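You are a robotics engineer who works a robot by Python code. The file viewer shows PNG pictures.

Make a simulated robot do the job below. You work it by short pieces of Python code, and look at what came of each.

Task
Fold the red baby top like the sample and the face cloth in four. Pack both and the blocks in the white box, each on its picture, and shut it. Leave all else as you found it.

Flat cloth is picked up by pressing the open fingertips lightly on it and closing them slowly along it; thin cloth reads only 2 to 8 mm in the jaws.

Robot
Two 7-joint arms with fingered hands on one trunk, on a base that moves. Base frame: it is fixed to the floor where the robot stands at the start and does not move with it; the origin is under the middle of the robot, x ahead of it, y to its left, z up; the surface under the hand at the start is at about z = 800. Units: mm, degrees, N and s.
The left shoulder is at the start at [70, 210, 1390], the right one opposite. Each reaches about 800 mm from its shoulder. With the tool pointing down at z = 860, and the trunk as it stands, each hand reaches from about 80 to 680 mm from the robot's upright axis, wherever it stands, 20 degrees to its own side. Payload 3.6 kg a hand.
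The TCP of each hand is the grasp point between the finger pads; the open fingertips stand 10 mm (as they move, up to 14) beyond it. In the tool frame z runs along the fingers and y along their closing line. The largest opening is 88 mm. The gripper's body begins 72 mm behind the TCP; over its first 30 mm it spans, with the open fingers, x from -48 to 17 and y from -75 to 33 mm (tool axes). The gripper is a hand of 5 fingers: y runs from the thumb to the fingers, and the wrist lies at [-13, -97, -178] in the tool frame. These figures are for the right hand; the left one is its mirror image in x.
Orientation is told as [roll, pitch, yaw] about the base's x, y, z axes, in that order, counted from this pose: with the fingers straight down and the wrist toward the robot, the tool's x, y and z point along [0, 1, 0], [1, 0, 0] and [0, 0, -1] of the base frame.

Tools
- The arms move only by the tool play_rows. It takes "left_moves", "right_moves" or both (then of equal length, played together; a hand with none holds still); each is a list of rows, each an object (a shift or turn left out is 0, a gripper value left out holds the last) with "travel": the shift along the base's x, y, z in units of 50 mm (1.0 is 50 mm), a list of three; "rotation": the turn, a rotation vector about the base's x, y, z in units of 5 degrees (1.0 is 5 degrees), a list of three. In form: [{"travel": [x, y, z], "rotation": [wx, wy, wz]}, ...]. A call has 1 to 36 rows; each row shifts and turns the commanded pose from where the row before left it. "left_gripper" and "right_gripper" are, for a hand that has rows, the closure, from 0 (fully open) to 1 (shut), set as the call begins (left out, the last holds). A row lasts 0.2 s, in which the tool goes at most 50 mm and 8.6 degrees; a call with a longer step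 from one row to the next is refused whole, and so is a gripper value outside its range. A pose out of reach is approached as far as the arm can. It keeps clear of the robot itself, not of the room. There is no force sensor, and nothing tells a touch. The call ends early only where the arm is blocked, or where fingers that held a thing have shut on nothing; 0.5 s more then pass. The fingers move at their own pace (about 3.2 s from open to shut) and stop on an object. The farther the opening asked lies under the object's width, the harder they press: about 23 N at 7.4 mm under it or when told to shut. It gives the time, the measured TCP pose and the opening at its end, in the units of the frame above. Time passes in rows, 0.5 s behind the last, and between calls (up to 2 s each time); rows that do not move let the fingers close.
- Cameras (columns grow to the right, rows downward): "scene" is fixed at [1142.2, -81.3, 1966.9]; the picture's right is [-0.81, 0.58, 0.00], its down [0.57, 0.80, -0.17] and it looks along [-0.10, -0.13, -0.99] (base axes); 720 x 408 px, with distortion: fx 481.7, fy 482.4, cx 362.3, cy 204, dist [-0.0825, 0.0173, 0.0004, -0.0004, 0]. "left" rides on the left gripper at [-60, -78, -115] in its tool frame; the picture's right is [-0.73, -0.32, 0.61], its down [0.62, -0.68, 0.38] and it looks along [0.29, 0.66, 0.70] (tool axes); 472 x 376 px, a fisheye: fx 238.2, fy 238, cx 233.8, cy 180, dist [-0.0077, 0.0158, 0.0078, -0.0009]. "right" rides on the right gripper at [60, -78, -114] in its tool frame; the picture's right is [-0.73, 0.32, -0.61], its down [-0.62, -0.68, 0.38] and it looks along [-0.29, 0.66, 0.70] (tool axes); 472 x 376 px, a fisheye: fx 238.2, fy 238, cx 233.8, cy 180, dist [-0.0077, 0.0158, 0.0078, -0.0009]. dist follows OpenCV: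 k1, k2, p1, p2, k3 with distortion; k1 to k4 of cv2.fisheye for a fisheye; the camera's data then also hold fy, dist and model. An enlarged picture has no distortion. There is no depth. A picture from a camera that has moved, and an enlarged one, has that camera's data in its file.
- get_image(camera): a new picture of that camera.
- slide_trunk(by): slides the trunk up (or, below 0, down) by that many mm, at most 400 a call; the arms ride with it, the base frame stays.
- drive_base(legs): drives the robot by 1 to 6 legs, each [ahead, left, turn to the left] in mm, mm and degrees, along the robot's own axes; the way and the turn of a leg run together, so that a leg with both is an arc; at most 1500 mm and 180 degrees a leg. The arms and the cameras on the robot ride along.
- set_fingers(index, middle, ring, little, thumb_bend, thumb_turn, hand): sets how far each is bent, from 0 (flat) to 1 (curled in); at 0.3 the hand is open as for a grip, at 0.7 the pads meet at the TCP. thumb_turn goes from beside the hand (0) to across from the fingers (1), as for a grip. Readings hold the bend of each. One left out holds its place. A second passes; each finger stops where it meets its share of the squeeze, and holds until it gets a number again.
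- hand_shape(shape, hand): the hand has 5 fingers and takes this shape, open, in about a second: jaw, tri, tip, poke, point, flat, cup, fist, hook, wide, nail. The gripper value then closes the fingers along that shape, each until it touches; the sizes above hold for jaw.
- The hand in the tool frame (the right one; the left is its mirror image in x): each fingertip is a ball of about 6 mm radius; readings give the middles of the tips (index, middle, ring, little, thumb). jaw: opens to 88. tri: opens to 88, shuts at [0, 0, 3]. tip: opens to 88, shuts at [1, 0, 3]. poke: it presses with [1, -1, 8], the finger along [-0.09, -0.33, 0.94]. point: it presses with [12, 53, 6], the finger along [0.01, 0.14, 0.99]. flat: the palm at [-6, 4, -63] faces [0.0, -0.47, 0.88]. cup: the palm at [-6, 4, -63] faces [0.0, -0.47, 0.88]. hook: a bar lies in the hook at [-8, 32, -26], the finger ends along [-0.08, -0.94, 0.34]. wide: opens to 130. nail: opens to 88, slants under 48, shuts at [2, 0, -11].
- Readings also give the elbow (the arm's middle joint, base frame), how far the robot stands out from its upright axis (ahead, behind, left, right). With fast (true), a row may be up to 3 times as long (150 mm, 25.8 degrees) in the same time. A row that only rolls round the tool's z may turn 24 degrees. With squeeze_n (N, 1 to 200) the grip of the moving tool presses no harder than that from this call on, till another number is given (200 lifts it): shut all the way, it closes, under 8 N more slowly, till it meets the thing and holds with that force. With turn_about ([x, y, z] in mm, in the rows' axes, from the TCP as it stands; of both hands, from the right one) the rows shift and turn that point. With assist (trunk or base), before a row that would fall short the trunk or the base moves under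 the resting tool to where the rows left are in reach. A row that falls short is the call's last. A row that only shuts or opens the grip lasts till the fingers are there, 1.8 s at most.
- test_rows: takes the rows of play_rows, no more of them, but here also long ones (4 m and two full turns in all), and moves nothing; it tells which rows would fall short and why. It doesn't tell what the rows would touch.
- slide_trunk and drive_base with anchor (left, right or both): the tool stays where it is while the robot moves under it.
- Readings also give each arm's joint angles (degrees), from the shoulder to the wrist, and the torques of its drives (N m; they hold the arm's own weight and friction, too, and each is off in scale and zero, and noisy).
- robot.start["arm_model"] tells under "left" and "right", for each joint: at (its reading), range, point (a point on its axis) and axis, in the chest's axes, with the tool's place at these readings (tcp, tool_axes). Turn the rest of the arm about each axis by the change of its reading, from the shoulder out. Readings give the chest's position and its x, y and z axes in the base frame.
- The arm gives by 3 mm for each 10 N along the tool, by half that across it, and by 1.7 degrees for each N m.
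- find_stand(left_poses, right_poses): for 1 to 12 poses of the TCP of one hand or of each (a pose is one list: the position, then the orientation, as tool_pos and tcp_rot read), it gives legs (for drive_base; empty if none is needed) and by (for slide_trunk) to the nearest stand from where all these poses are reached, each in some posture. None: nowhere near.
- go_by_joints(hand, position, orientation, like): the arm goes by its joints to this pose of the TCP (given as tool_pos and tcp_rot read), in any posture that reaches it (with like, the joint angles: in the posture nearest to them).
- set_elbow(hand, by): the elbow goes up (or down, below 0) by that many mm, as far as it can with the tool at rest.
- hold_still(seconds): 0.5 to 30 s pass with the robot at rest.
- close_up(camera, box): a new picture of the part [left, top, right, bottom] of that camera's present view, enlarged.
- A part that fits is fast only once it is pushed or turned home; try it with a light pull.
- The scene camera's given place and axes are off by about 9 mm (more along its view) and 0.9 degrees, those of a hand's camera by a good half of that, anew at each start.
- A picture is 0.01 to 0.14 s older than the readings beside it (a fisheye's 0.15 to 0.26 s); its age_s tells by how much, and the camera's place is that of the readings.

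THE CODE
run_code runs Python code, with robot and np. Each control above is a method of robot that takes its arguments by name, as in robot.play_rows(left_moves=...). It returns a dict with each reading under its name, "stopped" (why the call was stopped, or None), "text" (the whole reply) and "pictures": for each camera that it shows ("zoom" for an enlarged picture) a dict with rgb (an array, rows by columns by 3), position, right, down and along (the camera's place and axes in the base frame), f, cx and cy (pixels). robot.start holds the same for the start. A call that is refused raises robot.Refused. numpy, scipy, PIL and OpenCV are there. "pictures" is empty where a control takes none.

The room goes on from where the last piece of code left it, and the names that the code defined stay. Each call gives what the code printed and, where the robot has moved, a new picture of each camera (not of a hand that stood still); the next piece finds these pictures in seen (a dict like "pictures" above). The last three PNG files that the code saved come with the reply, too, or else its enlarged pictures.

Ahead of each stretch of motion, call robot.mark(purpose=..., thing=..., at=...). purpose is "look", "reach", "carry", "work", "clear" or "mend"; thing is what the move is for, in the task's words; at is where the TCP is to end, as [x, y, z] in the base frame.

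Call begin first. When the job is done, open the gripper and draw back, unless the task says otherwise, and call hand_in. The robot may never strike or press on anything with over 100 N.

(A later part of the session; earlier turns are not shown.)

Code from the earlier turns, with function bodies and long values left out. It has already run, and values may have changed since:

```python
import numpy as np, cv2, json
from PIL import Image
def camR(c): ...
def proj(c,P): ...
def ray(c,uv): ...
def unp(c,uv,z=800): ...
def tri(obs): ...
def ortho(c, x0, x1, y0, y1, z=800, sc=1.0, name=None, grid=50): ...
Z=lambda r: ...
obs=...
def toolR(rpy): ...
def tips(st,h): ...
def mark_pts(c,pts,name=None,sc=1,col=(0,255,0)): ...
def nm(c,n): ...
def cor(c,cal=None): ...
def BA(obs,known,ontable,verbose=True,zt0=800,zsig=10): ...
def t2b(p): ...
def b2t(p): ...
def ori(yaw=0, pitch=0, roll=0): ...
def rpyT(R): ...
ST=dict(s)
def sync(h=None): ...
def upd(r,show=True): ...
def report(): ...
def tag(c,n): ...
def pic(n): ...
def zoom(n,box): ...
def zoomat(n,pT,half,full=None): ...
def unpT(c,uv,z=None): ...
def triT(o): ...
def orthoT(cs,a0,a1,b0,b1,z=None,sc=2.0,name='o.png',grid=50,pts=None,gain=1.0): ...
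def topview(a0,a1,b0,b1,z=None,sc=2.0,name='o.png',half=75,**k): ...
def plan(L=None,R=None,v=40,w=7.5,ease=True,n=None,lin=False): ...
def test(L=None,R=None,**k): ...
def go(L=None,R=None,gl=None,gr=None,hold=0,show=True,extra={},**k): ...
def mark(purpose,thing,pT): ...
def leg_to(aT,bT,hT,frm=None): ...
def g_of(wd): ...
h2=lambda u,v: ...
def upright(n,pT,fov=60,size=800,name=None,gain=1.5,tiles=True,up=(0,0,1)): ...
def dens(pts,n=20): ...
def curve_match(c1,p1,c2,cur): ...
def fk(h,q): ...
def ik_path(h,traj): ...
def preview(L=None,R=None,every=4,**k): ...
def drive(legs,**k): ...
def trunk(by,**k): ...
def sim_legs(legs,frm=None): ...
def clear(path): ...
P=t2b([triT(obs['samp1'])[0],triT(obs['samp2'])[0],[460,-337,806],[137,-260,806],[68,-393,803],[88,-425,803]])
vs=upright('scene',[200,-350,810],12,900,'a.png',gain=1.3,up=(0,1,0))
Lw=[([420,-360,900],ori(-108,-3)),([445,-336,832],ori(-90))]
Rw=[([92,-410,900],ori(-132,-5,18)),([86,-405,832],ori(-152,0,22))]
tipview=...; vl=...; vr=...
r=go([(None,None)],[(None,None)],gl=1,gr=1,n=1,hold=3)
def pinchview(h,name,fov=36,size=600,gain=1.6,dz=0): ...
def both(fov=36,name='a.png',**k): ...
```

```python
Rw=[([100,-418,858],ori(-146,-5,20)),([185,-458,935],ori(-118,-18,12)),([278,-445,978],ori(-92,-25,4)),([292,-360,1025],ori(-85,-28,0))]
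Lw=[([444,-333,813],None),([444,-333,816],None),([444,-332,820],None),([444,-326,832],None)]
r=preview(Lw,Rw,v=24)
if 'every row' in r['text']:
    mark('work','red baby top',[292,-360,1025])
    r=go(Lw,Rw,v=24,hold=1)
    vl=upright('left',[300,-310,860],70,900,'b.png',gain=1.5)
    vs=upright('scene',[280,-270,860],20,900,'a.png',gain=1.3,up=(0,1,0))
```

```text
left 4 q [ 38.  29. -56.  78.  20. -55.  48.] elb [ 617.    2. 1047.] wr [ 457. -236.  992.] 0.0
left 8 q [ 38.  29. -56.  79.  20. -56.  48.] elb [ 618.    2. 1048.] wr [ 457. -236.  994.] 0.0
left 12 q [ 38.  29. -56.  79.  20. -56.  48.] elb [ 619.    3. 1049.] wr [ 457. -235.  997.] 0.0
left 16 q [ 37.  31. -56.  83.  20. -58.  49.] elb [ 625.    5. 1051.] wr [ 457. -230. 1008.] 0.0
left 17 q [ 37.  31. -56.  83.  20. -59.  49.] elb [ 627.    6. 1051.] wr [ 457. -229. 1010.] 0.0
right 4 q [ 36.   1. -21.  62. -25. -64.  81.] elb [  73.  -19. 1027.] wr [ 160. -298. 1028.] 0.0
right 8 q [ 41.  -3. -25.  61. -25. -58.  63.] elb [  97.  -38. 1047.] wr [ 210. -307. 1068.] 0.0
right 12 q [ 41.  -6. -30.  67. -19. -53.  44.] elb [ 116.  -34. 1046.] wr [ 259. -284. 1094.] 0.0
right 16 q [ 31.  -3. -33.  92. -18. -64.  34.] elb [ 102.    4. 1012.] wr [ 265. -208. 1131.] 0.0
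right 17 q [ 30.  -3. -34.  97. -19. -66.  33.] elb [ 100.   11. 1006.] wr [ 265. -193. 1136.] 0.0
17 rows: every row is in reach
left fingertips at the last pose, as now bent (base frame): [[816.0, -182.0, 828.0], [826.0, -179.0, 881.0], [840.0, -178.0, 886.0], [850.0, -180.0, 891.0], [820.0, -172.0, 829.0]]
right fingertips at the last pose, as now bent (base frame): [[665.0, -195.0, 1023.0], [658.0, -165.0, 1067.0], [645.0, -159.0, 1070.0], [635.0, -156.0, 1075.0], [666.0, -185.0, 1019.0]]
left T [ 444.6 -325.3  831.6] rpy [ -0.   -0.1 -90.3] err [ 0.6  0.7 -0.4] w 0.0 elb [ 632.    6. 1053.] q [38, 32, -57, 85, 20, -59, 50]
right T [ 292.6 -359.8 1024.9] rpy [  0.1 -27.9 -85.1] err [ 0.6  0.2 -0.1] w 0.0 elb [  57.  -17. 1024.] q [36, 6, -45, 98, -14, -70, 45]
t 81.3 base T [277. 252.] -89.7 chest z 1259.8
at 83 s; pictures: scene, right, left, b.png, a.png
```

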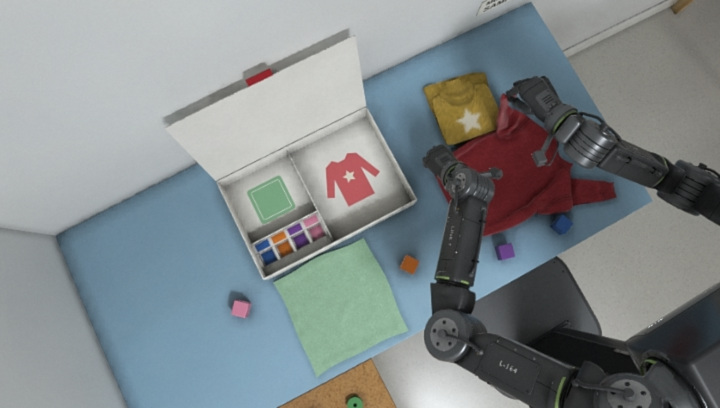

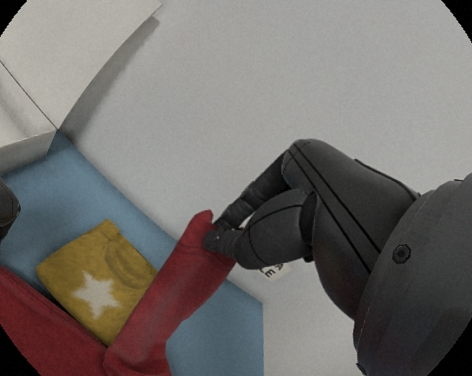

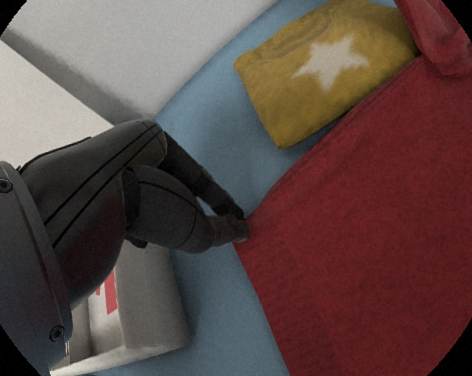

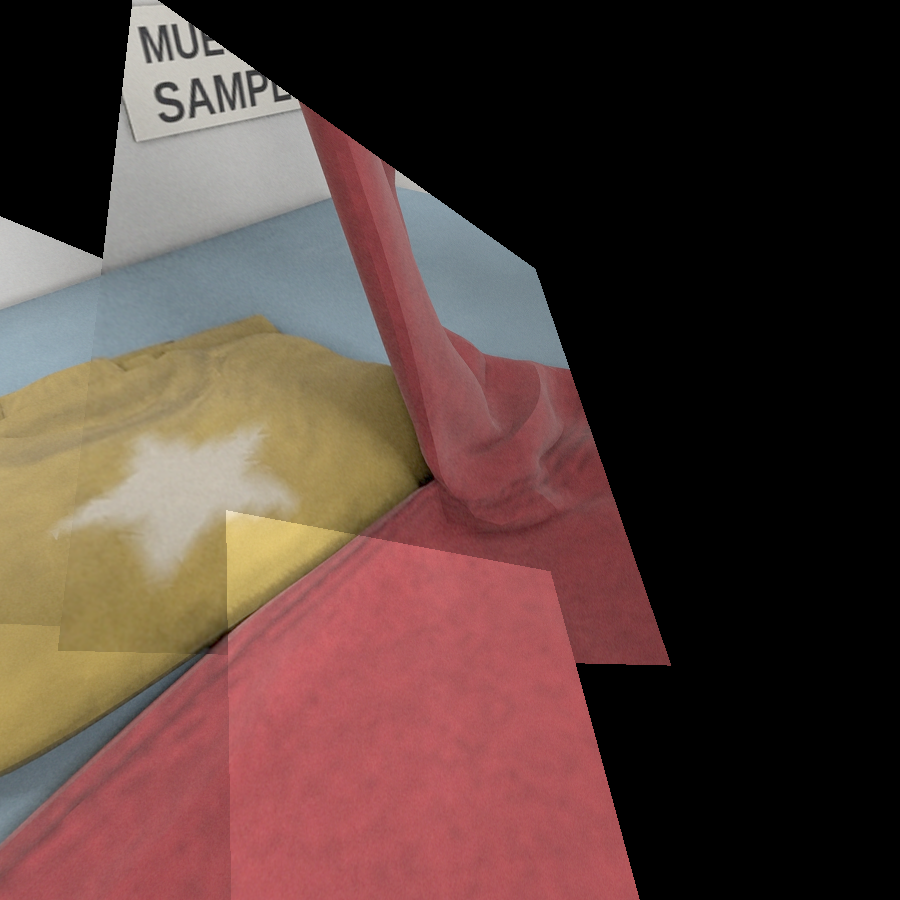

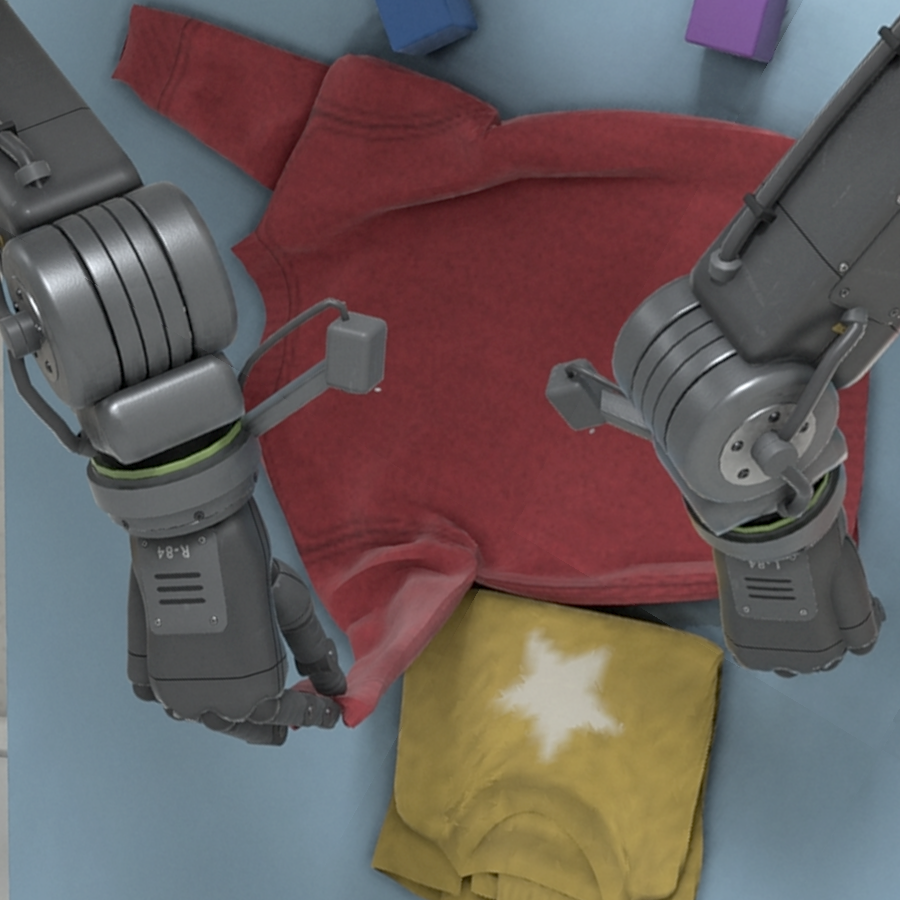

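```python
print('armpit',triT([(vs,(477,585)),(vl,(432,480))]))
vr=upright('right',[250,-350,880],60,900,'c.png',gain=1.6)
vs2=upright('scene',[250,-350,880],10,900,'a.png',gain=1.3,up=(0,1,0))
```

```text
armpit (array([ 275.4, -337.5,  819.9]), [2.4, 2.4])
at 83 s; pictures: c.png, a.png
```

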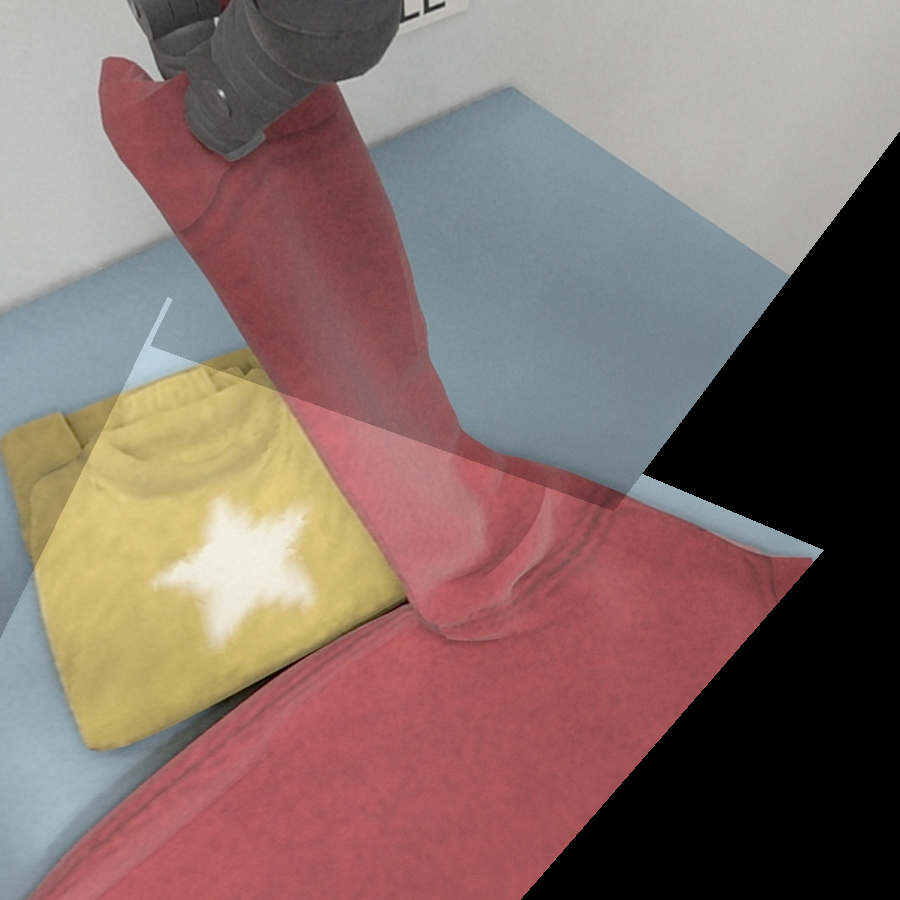

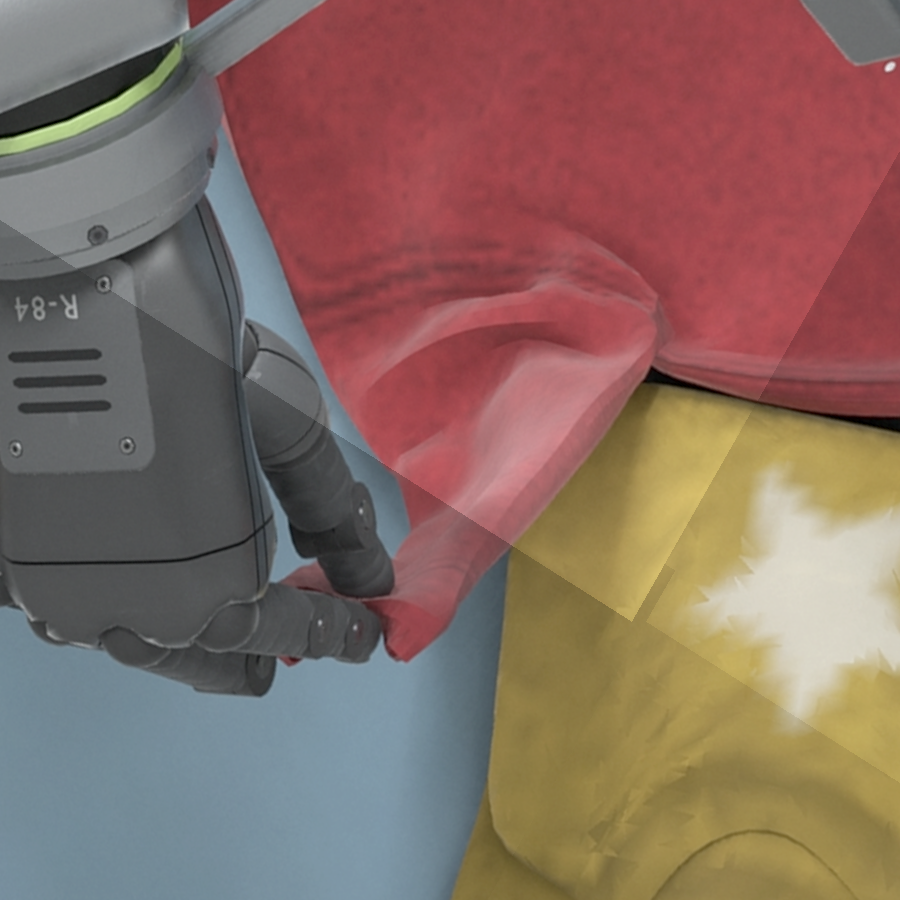

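```python
Rw=[([345,-345,1018],ori(-92,-22,12)),([385,-300,1003],ori(-96,-15,22)),([390,-215,988],ori(-100,-6,26)),([390,-122,918],ori(-105,0,28))]
Lw=[([444,-322,837],ori(-90,0,-14)),([444,-311,843],ori(-90,0,-28)),([444,-290,842],ori(-90,3,-32)),([444,-269,827],ori(-90,8,-32))]
r=preview(Lw,Rw,v=22)
if 'every row' in r['text']:
    mark('work','red baby top',[390,-122,918])
    r=go(Lw,Rw,v=22,hold=1)
    vl=upright('left',[320,-260,820],65,900,'b.png',gain=1.5)
    vr=upright('right',[300,-260,820],65,900,'c.png',gain=1.5)
    cs=topview(100,500,-400,-60,sc=2.2,gain=1.25,z=812)
```

```text
left 4 q [ 35.  38. -55.  85.  38. -43.  48.] elb [ 662.   23. 1061.] wr [ 512. -222. 1004.] 0.0
left 8 q [ 33.  43. -54.  86.  53. -34.  44.] elb [ 682.   40. 1066.] wr [ 544. -208.  993.] 0.0
left 12 q [ 31.  45. -55.  88.  56. -35.  44.] elb [ 689.   48. 1068.] wr [ 549. -197.  991.] 0.0
left 16 q [ 31.  45. -55.  88.  58. -36.  44.] elb [ 689.   50. 1066.] wr [ 549. -193.  983.] 0.0
right 4 q [ 36.  -1. -46.  93. -10. -73.  57.] elb [  98.  -17. 1025.] wr [ 311. -183. 1139.] 0.0
right 8 q [ 29.  -2. -50. 103. -10. -80.  67.] elb [ 103.   17. 1001.] wr [ 323. -124. 1133.] 0.0
right 12 q [ 14.  -5. -50. 114. -18. -81.  68.] elb [115.  89. 969.] wr [ 322.  -55. 1118.] 24.4
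right 16 q [  1.  -3. -53. 116. -26. -80.  73.] elb [109. 159. 955.] wr [ 324.   -4. 1069.] 0.0
16 rows: every row is in reach
left fingertips at the last pose, as now bent (base frame): [[823.0, -126.0, 824.0], [858.0, -132.0, 864.0], [874.0, -132.0, 862.0], [885.0, -133.0, 861.0], [827.0, -115.0, 825.0]]
right fingertips at the last pose, as now bent (base frame): [[797.0, 26.0, 915.0], [770.0, 44.0, 958.0], [757.0, 52.0, 956.0], [747.0, 57.0, 956.0], [802.0, 35.0, 916.0]]
left T [ 444.9 -268.1  826.8] rpy [-32.1   8.1 -90.1] err [ 0.9  0.9 -0.2] w 0.0 elb [ 685.   57. 1060.] q [28, 44, -51, 88, 57, -38, 42]
right T [ 390.1 -121.4  917.9] rpy [  28.3   -0.2 -104.8] err [ 0.1  0.6 -0.1] w 0.0 elb [ 105. -123. 1224.] q [86, -2, -126, 116, 25, -81, 165]
t 87.8 base T [277. 252.] -89.7 chest z 1260.9
at 89 s; pictures: scene, right, left, b.png, c.png, o.png
```

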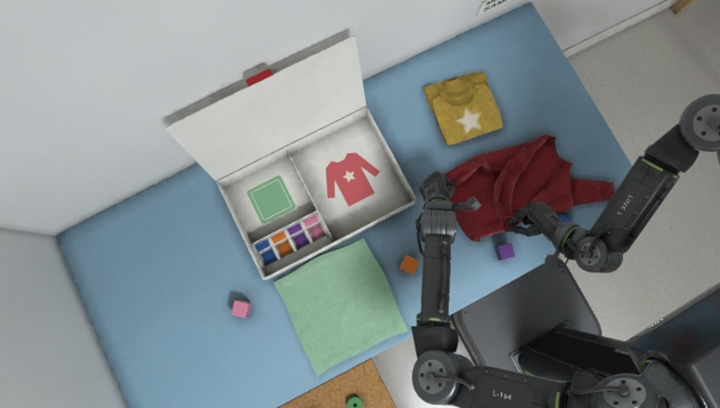

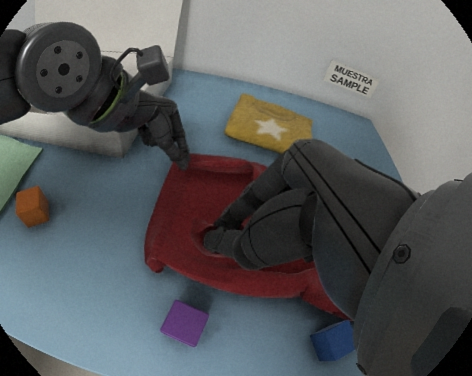

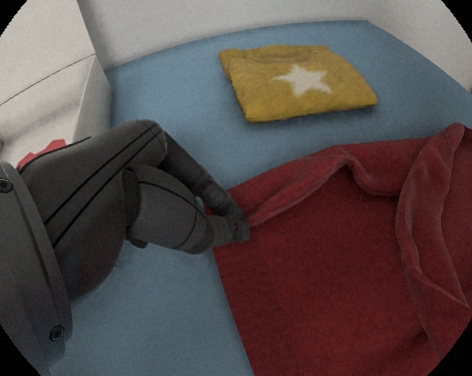

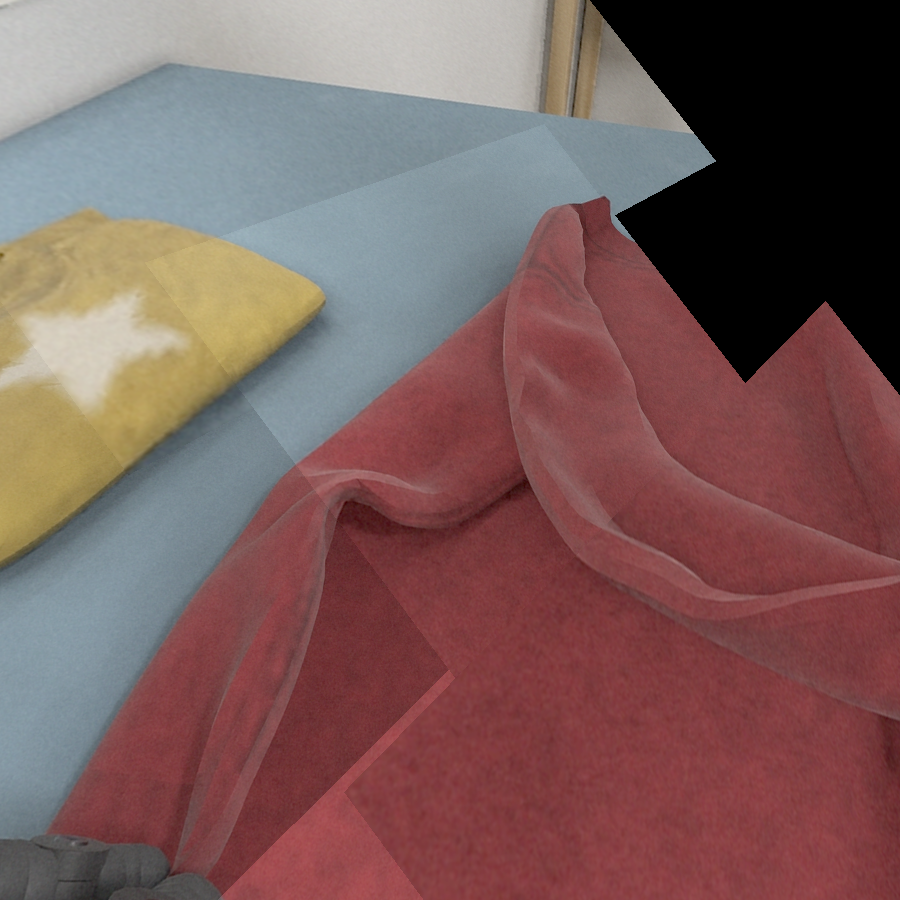

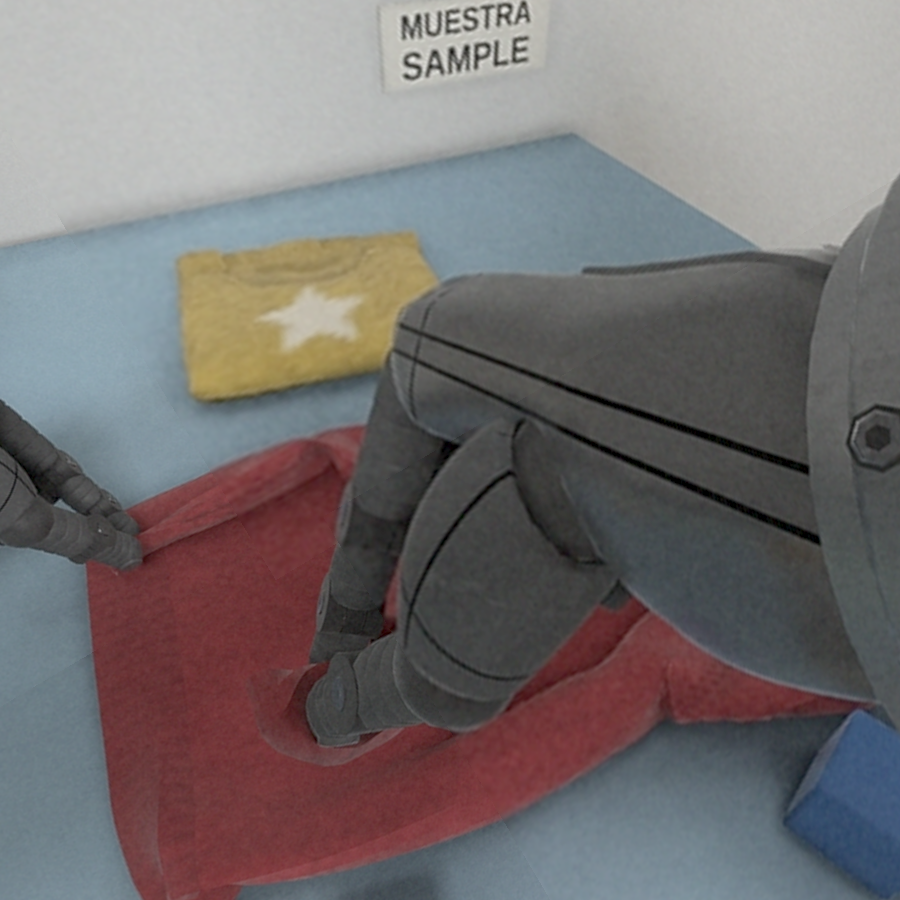

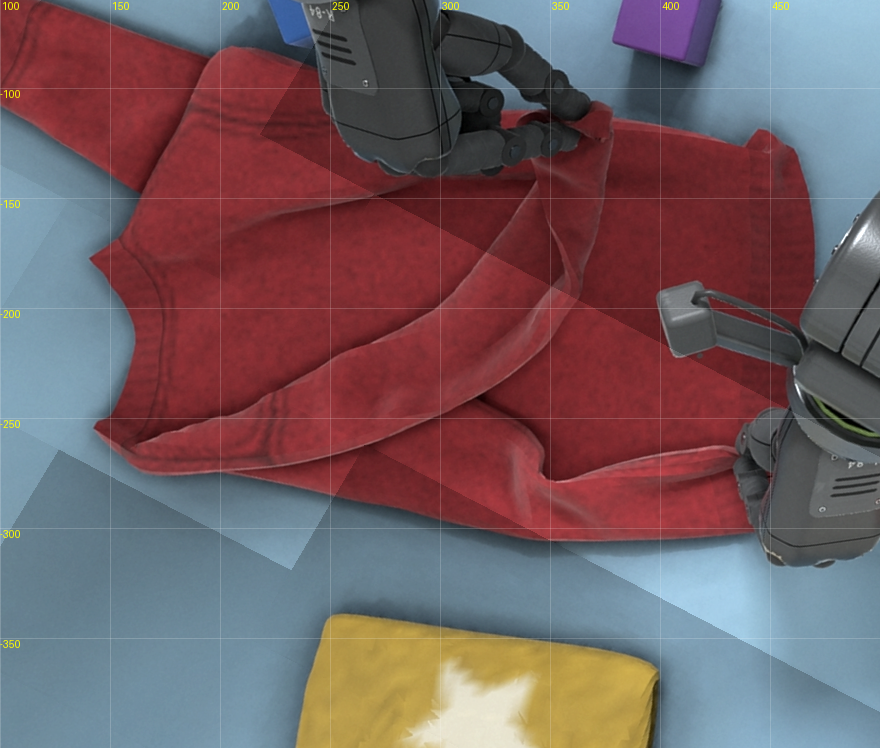

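```python
mark('work','red baby top',[447,-253,818])
r=go(L=[([447,-256,825],ori(-90,12,-30)),([447,-252,819],ori(-90,14,-30))],v=8,w=3,show=False)
mark('clear','red baby top',[520,-215,900])
r=go(L=[(None,None)],gl=g_of(16),n=1,show=False)
r=go(L=[([452,-246,836],None),([520,-200,905],ori(-100,5,-25))],v=20)
vl=upright('left',[400,-260,810],50,900,'b.png',gain=1.5)
cs=topview(100,500,-400,-60,sc=2.2,gain=1.25,z=812)
```

```text
left T [ 519.9 -199.9  904.8] rpy [ -24.9    5.2 -100. ] err [-0.1  0.1 -0.2] w 17.8 elb [ 764.  112. 1142.] q [24, 67, -47, 110, 68, -40, 33]
right T [ 390.2 -121.3  917.8] rpy [ 2.820e+01 -1.000e-01 -1.047e+02] err [ 0.2  0.7 -0.2] w 0.0 elb [ 105. -123. 1224.] q [86, -2, -126, 116, 25, -81, 165]
t 94.7 base T [277. 252.] -89.7 chest z 1260.9
at 95 s; pictures: scene, left, b.png, o.png
```

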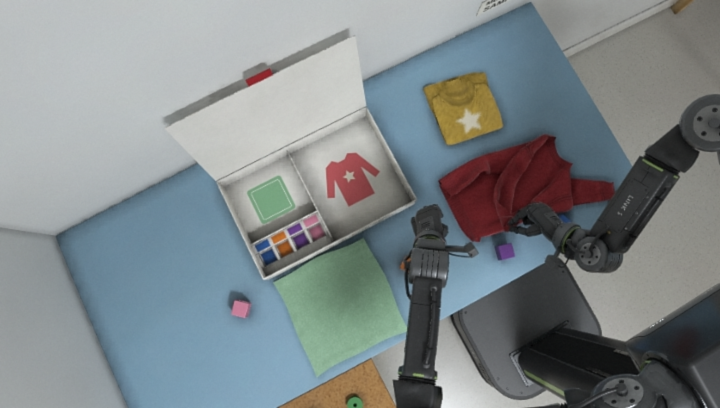

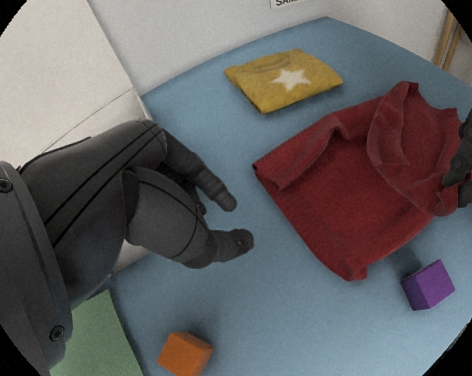

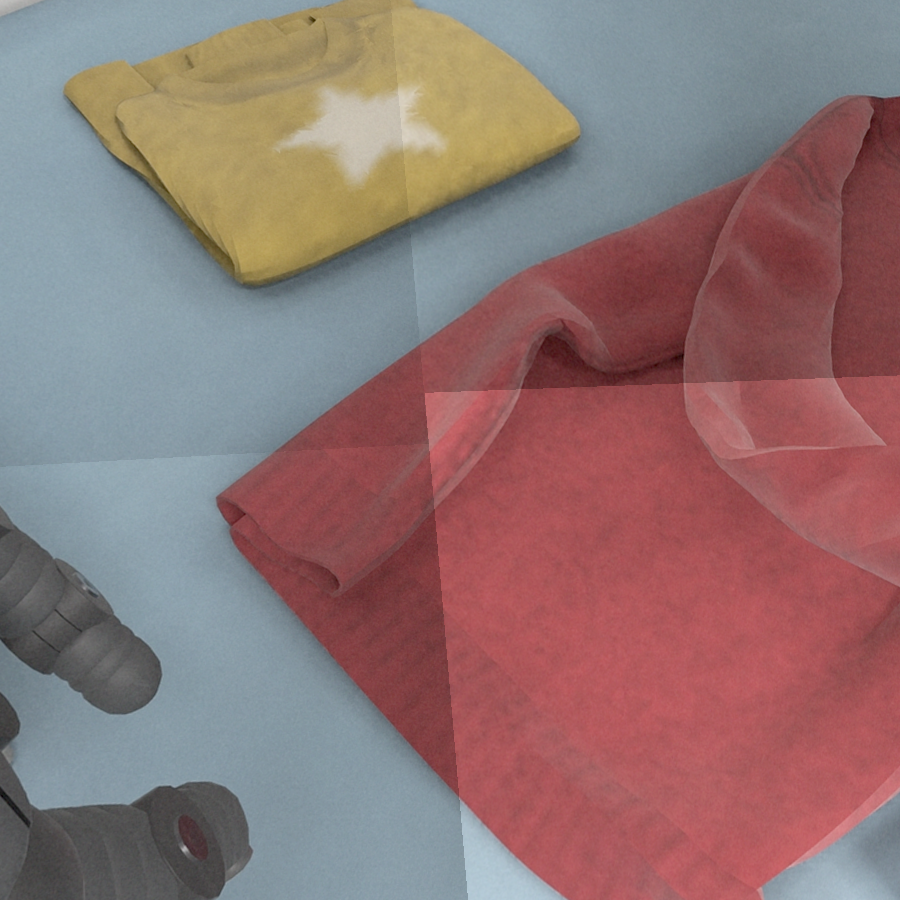

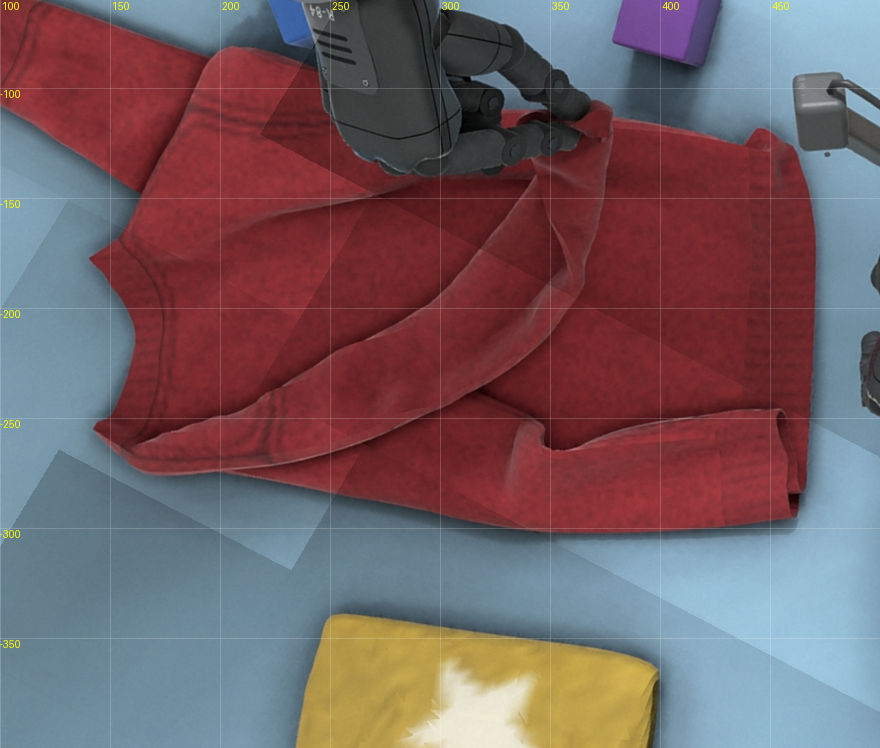

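```python
Rw=[([418,-182,908],ori(-62,-5,12)),([446,-224,860],ori(-25,-10,0)),([453,-232,824],ori(-14,-15,0))]
Lw=[([548,-170,920],ori(-97,3,-22)),([556,-150,925],ori(-95,0,-20)),([556,-146,925],ori(-95,0,-20))]
r=preview(Lw,Rw,v=20)
if 'every row' in r['text']:
    mark('work','red baby top',[453,-232,824])
    r=go(Lw,Rw,v=20,hold=1)
    vl=upright('left',[380,-230,820],50,900,'b.png',gain=1.5)
```

```text
left 4 q [ 21.  74. -47. 115.  66. -35.  37.] elb [ 779.  129. 1168.] wr [ 632. -108. 1080.] 0.0
left 8 q [ 18.  80. -48. 120.  58. -31.  46.] elb [ 789.  144. 1195.] wr [ 638.  -82. 1086.] 0.0
left 12 q [ 15.  84. -49. 124.  46. -27.  57.] elb [ 794.  153. 1214.] wr [ 637.  -59. 1088.] 0.0
left 14 q [ 15.  85. -49. 125.  45. -27.  59.] elb [ 794.  155. 1217.] wr [ 637.  -56. 1088.] 0.0
right 4 q [  91.    0. -128.  109.   23.  -60.  141.] elb [  95. -125. 1249.] wr [ 318.  -62. 1070.] 0.0
right 8 q [  93.   -2. -132.   95.   21.  -35.  115.] elb [ 103. -125. 1256.] wr [ 321. -128. 1061.] 0.0
right 12 q [  84.   -5. -134.   74.    2.   -9.  103.] elb [ 119. -118. 1207.] wr [ 324. -188. 1010.] 0.0
right 14 q [  71.   -2. -123.   61.  -13.    5.   97.] elb [ 108. -102. 1147.] wr [ 315. -211.  971.] 0.0
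14 rows: every row is in reach
left fingertips at the last pose, as now bent (base frame): [[953.0, -32.0, 922.0], [977.0, -21.0, 960.0], [993.0, -22.0, 961.0], [1003.0, -23.0, 963.0], [960.0, -4.0, 922.0]]
right fingertips at the last pose, as now bent (base frame): [[847.0, -89.0, 821.0], [826.0, -89.0, 871.0], [817.0, -100.0, 876.0], [811.0, -109.0, 880.0], [836.0, -83.0, 819.0]]
left T [ 556.5 -145.2  924.6] rpy [-20.    0.3 -94.9] err [ 0.5  0.8 -0.4] w 17.8 elb [ 793.  157. 1218.] q [11, 85, -44, 125, 45, -27, 59]
right T [ 453.5 -231.1  823.3] rpy [  0.1 -14.9 -13.8] err [ 0.5  0.9 -0.7] w 0.0 elb [ 109. -105. 1154.] q [73, -3, -126, 62, 11, 5, 76]
t 98.3 base T [277. 252.] -89.7 chest z 1260.0
at 98 s; pictures: scene, right, left, b.png
```

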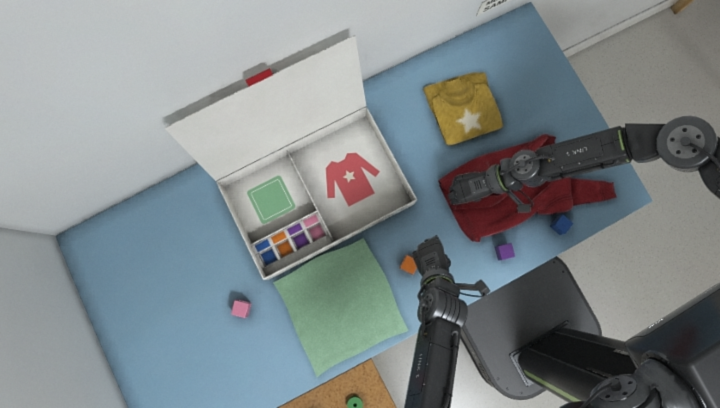

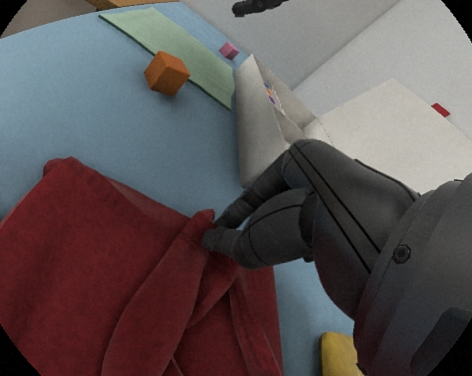

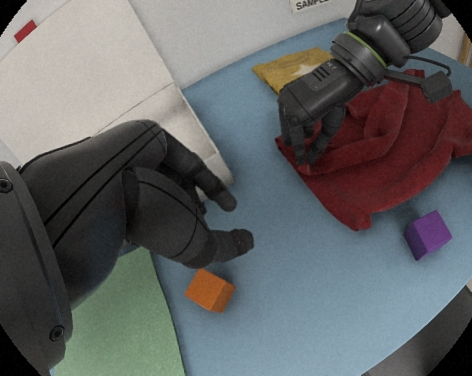

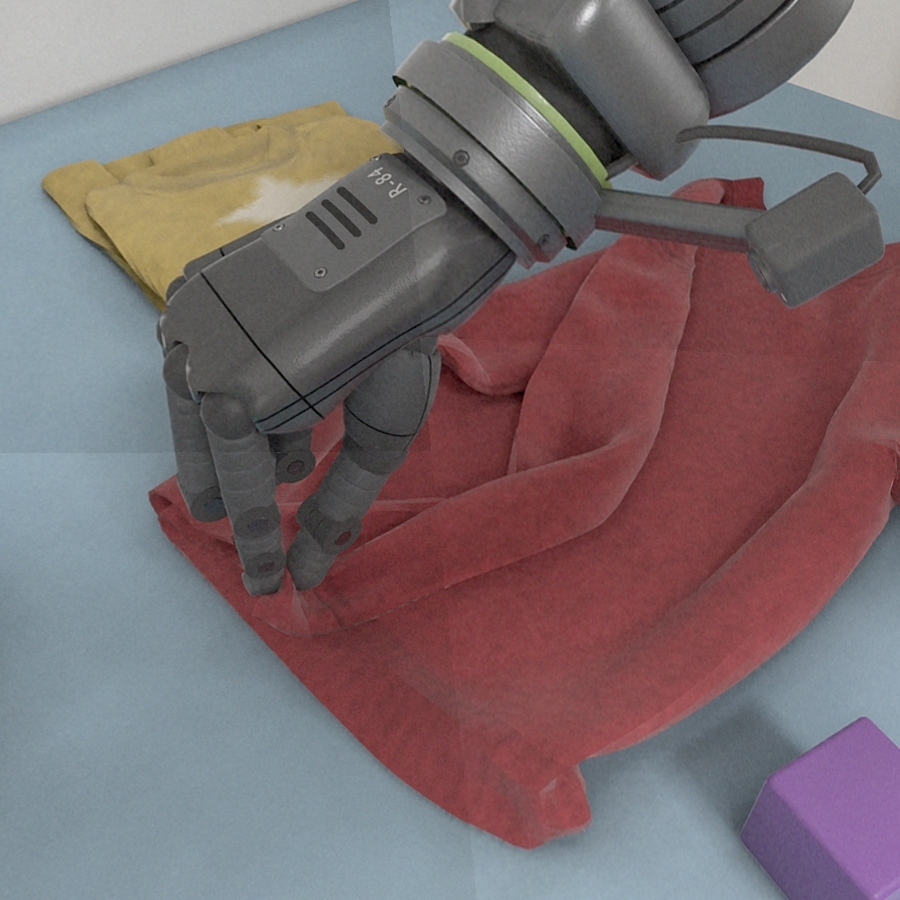

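```python
mark('clear','red baby top',[450,-228,860])
r=go(R=[(None,None)],gr=g_of(18),n=1,show=False)
Rw=[([455,-230,850],None),([330,-185,905],ori(-20,-8)),([130,-90,880],ori(-22)),([82,-72,834],ori(-22))]
Lw=[([556,-146,925],None),([540,-140,915],ori(-93,0,-15)),([465,-122,870],ori(-90,0,-10)),([452,-122,838],ori(-90,0,-10))]
r=preview(Lw,Rw,v=35,w=8)
if 'every row' in r['text']:
    mark('reach','red baby top',[82,-72,834])
    r=go([Lw[0]],[Rw[0]],v=14,show=False)
    r=go(Lw[1:],Rw[1:],v=35,w=8,gl=g_of(36),gr=g_of(36),hold=1)
    vl=tipview('left','a.png');vr=tipview('right','b.png')
    cs=topview(40,500,-340,-20,sc=2.2,gain=1.25,z=810)
```

```text
left 4 q [ 11.  82. -44. 127.  37. -33.  64.] elb [ 792.  154. 1203.] wr [ 618.  -51. 1087.] 0.0
left 8 q [ 10.  75. -46. 131.  25. -46.  71.] elb [ 781.  148. 1164.] wr [ 574.  -38. 1075.] 0.0
left 12 q [  9.  61. -50. 131.  12. -59.  72.] elb [ 749.  140. 1097.] wr [ 513.  -25. 1047.] 0.0
left 15 q [  8.  55. -53. 126.   6. -58.  73.] elb [ 729.  140. 1070.] wr [ 495.  -25. 1011.] 0.0
right 4 q [  90.    9. -130.   92.   15.   -9.   82.] elb [  47. -125. 1242.] wr [ 263. -179. 1052.] 0.0
right 8 q [  97.   29. -138.  116.   10.  -16.   79.] elb [ -60.  -98. 1273.] wr [ 149. -124. 1070.] 0.0
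right 12 q [  99.   51. -147.  126.   15.  -15.   56.] elb [-156.  -28. 1269.] wr [  47.  -72. 1062.] 7.1
right 15 q [  89.   61. -146.  120.   16.   -9.   42.] elb [-190.   19. 1234.] wr [ -13.  -47. 1012.] 0.0
15 rows: every row is in reach
left fingertips at the last pose, as now bent (base frame): [[855.0, 7.0, 834.0], [872.0, 21.0, 876.0], [887.0, 22.0, 880.0], [897.0, 21.0, 884.0], [860.0, 35.0, 835.0]]
right fingertips at the last pose, as now bent (base frame): [[512.0, 119.0, 831.0], [493.0, 122.0, 874.0], [483.0, 112.0, 881.0], [477.0, 103.0, 887.0], [485.0, 135.0, 832.0]]
left T [ 452.4 -121.4  837.1] rpy [-10.1  -0.1 -90.2] err [ 0.4  0.6 -0.9] w 35.6 elb [ 728.  145. 1071.] q [7, 55, -51, 126, 6, -57, 72]
right T [ 82.5 -71.3 834.3] rpy [  0.3  -0.1 -22.1] err [0.5 0.7 0.3] w 35.8 elb [-194.   22. 1232.] q [88, 62, -145, 121, 19, -9, 38]
t 104.8 base T [277. 252.] -89.7 chest z 1260.9
left tips T [[451.6, -145.0, 834.7], [452.0, -98.0, 835.4]]
right tips T [[104.9, -79.9, 831.4], [59.7, -62.8, 832.2]]
at 105 s; pictures: scene, right, left, a.png, b.png, o.png
```

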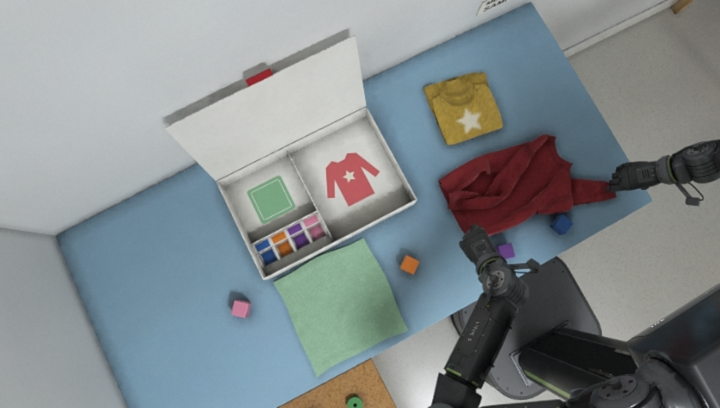

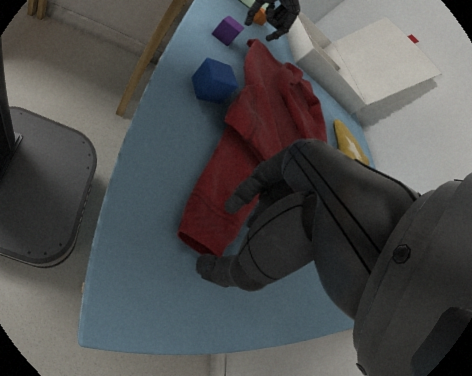

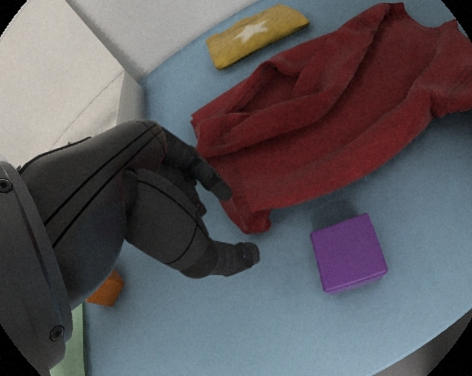

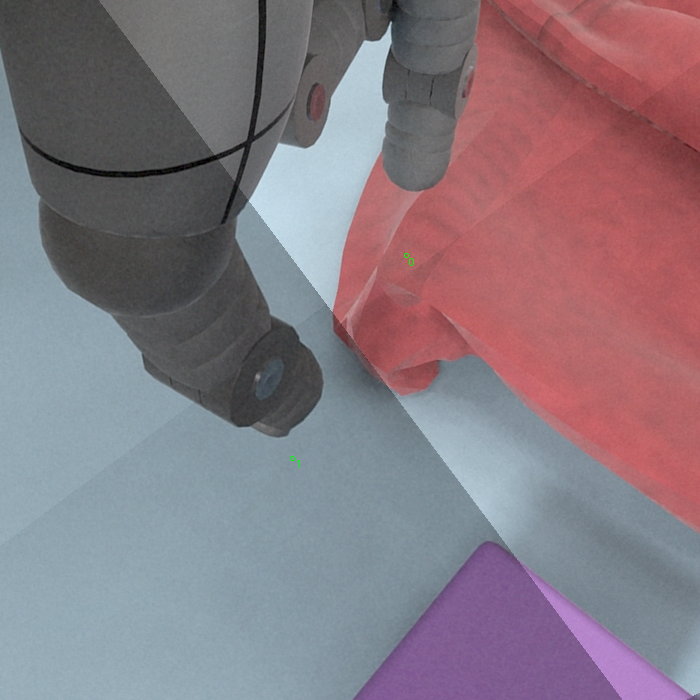

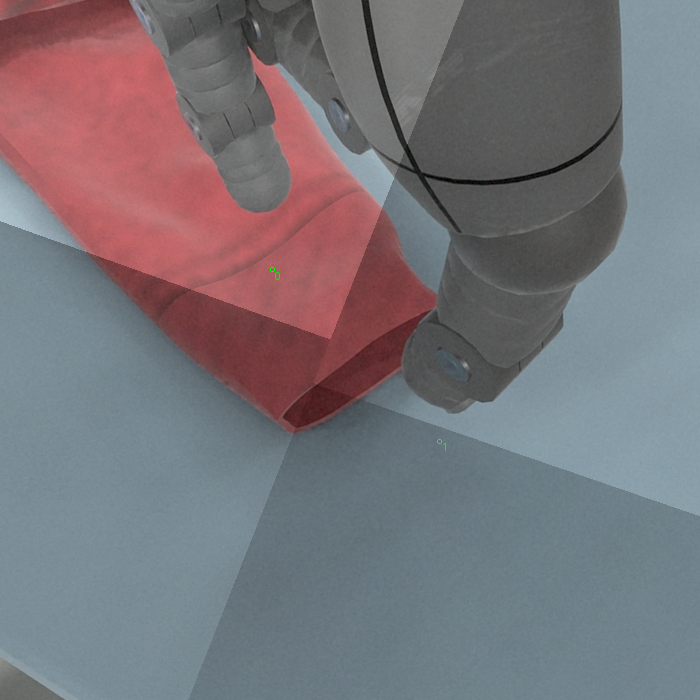

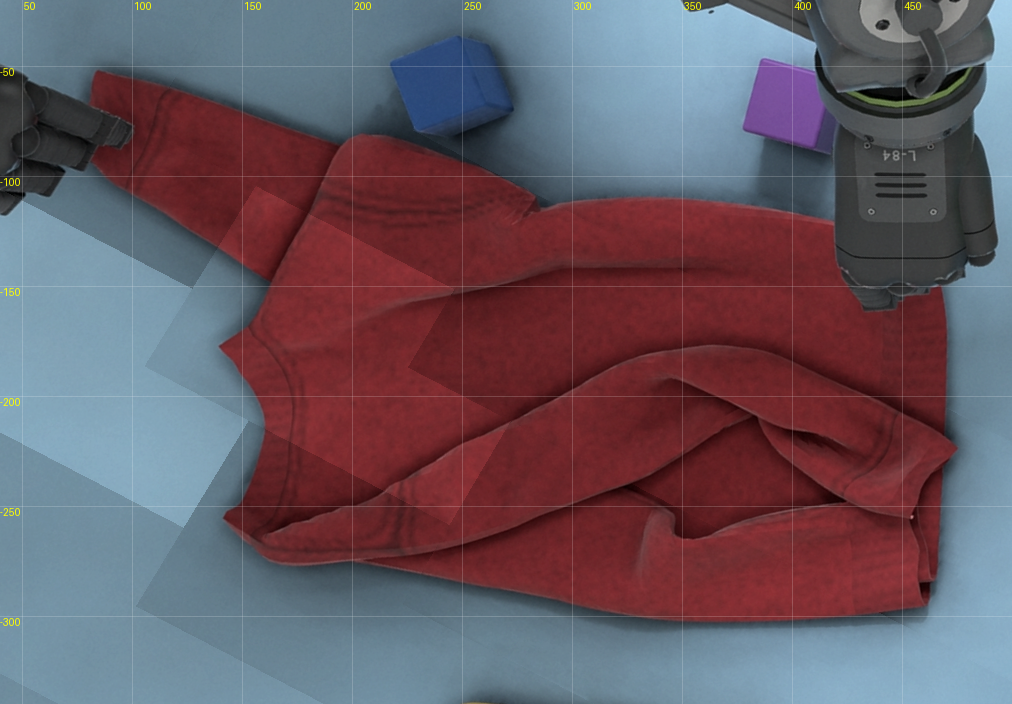

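```python
r=robot.slide_trunk(by=80,anchor='both');upd(r,False);sync()
r=go([([452,-124,808.3],ori(-90,0,-10))],[([84.5,-72.5,808],ori(-22))],v=10,hold=1)
r=go([(None,None)],[(None,None)],gl=1,gr=1,n=1,hold=3)
both();
Rw=[([102,-68,860],ori(-24,-4)),([178,-52,955],ori(-35,-12,0)),([280,-56,1005],ori(-48,-18,5)),([326,-102,1018],ori(-58,-20,12)),([334,-160,1014],ori(-62,-18,14)),([335,-208,985],ori(-58,-14,12))]
Lw=[([452,-124,813],None),([452,-124,816],None),([452,-124,822],ori(-90,0,-15)),([452,-130,836],ori(-90,2,-22)),([452,-155,843],ori(-90,8,-26)),([452,-182,828],ori(-90,14,-28))]
r=preview(Lw,Rw,v=24)
```

```text
left T [ 451.7 -124.4  810.9] rpy [ -9.8  -0.1 -89.9] err [-0.3 -0.4  2.6] w 35.6 elb [ 691.  151. 1108.] q [4, 45, -55, 105, -4, -44, 74]
right T [ 84.8 -71.8 810.4] rpy [ -0.2  -0.3 -22.1] err [0.3 0.7 2.4] w 36.0 elb [-171.   27. 1221.] q [57, 56, -122, 101, 8, -5, 42]
t 108.1 base T [277. 252.] -89.7 chest z 1337.9
left T [ 451.9 -124.9  811.3] rpy [ -9.8   0.  -89.9] err [-0.1 -0.9  3. ] w 0.0 elb [ 691.  151. 1108.] q [4, 46, -55, 105, -4, -44, 74]
right T [ 85.2 -72.3 811.2] rpy [ -0.2  -0.2 -22.1] err [0.7 0.2 3.2] w 0.0 elb [-171.   26. 1222.] q [58, 56, -123, 102, 8, -5, 42]
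t 111.6 base T [277. 252.] -89.7 chest z 1337.8
left 4 q [  5.  46. -55. 105.  -3. -44.  73.] elb [ 692.  152. 1109.] wr [495. -27. 987.] 0.0
left 8 q [  5.  46. -55. 105.  -3. -44.  73.] elb [ 693.  152. 1110.] wr [495. -27. 989.] 0.0
left 12 q [  4.  48. -54. 105.  -0. -39.  75.] elb [ 700.  153. 1116.] wr [508. -27. 990.] 0.0
left 16 q [  6.  51. -53. 105.  13. -32.  72.] elb [ 714.  146. 1131.] wr [ 532.  -43. 1001.] 0.0
left 20 q [ 18.  47. -55.  93.  45. -34.  51.] elb [ 697.  102. 1127.] wr [ 545. -115. 1003.] 0.0
left 21 q [ 19.  46. -55.  90.  49. -35.  48.] elb [ 692.   96. 1125.] wr [ 547. -124.  998.] 0.0
right 4 q [  60.   64. -119.  118.    5.  -12.   46.] elb [-196.   53. 1247.] wr [   7.  -24. 1051.] 0.0
right 8 q [  56.   64. -112.  134.   -7.  -31.   63.] elb [-195.   55. 1241.] wr [  63.   13. 1109.] 0.0
right 12 q [  54.   48. -108.  140.  -10.  -54.   76.] elb [-140.    3. 1199.] wr [ 145.   31. 1139.] 0.0
right 16 q [  56.   35. -101.  130.   -6.  -60.   88.] elb [ -82.  -37. 1183.] wr [ 207.   -9. 1146.] 0.0
right 20 q [ 61.  30. -97. 111.  11. -46.  81.] elb [ -61.  -61. 1201.] wr [ 221. -107. 1134.] 0.0
right 21 q [ 62.  30. -98. 108.  13. -44.  79.] elb [ -56.  -64. 1201.] wr [ 221. -119. 1128.] 0.0
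21 rows: every row is in reach
left fingertips at the last pose, as now bent (base frame): [[845.0, -42.0, 824.0], [875.0, -51.0, 868.0], [891.0, -52.0, 867.0], [902.0, -52.0, 866.0], [847.0, -32.0, 826.0]]
right fingertips at the last pose, as now bent (base frame): [[733.0, -52.0, 984.0], [708.0, -41.0, 1031.0], [693.0, -45.0, 1033.0], [683.0, -49.0, 1035.0], [727.0, -42.0, 982.0]]
at 117 s; pictures: scene, right, left, a.png
```

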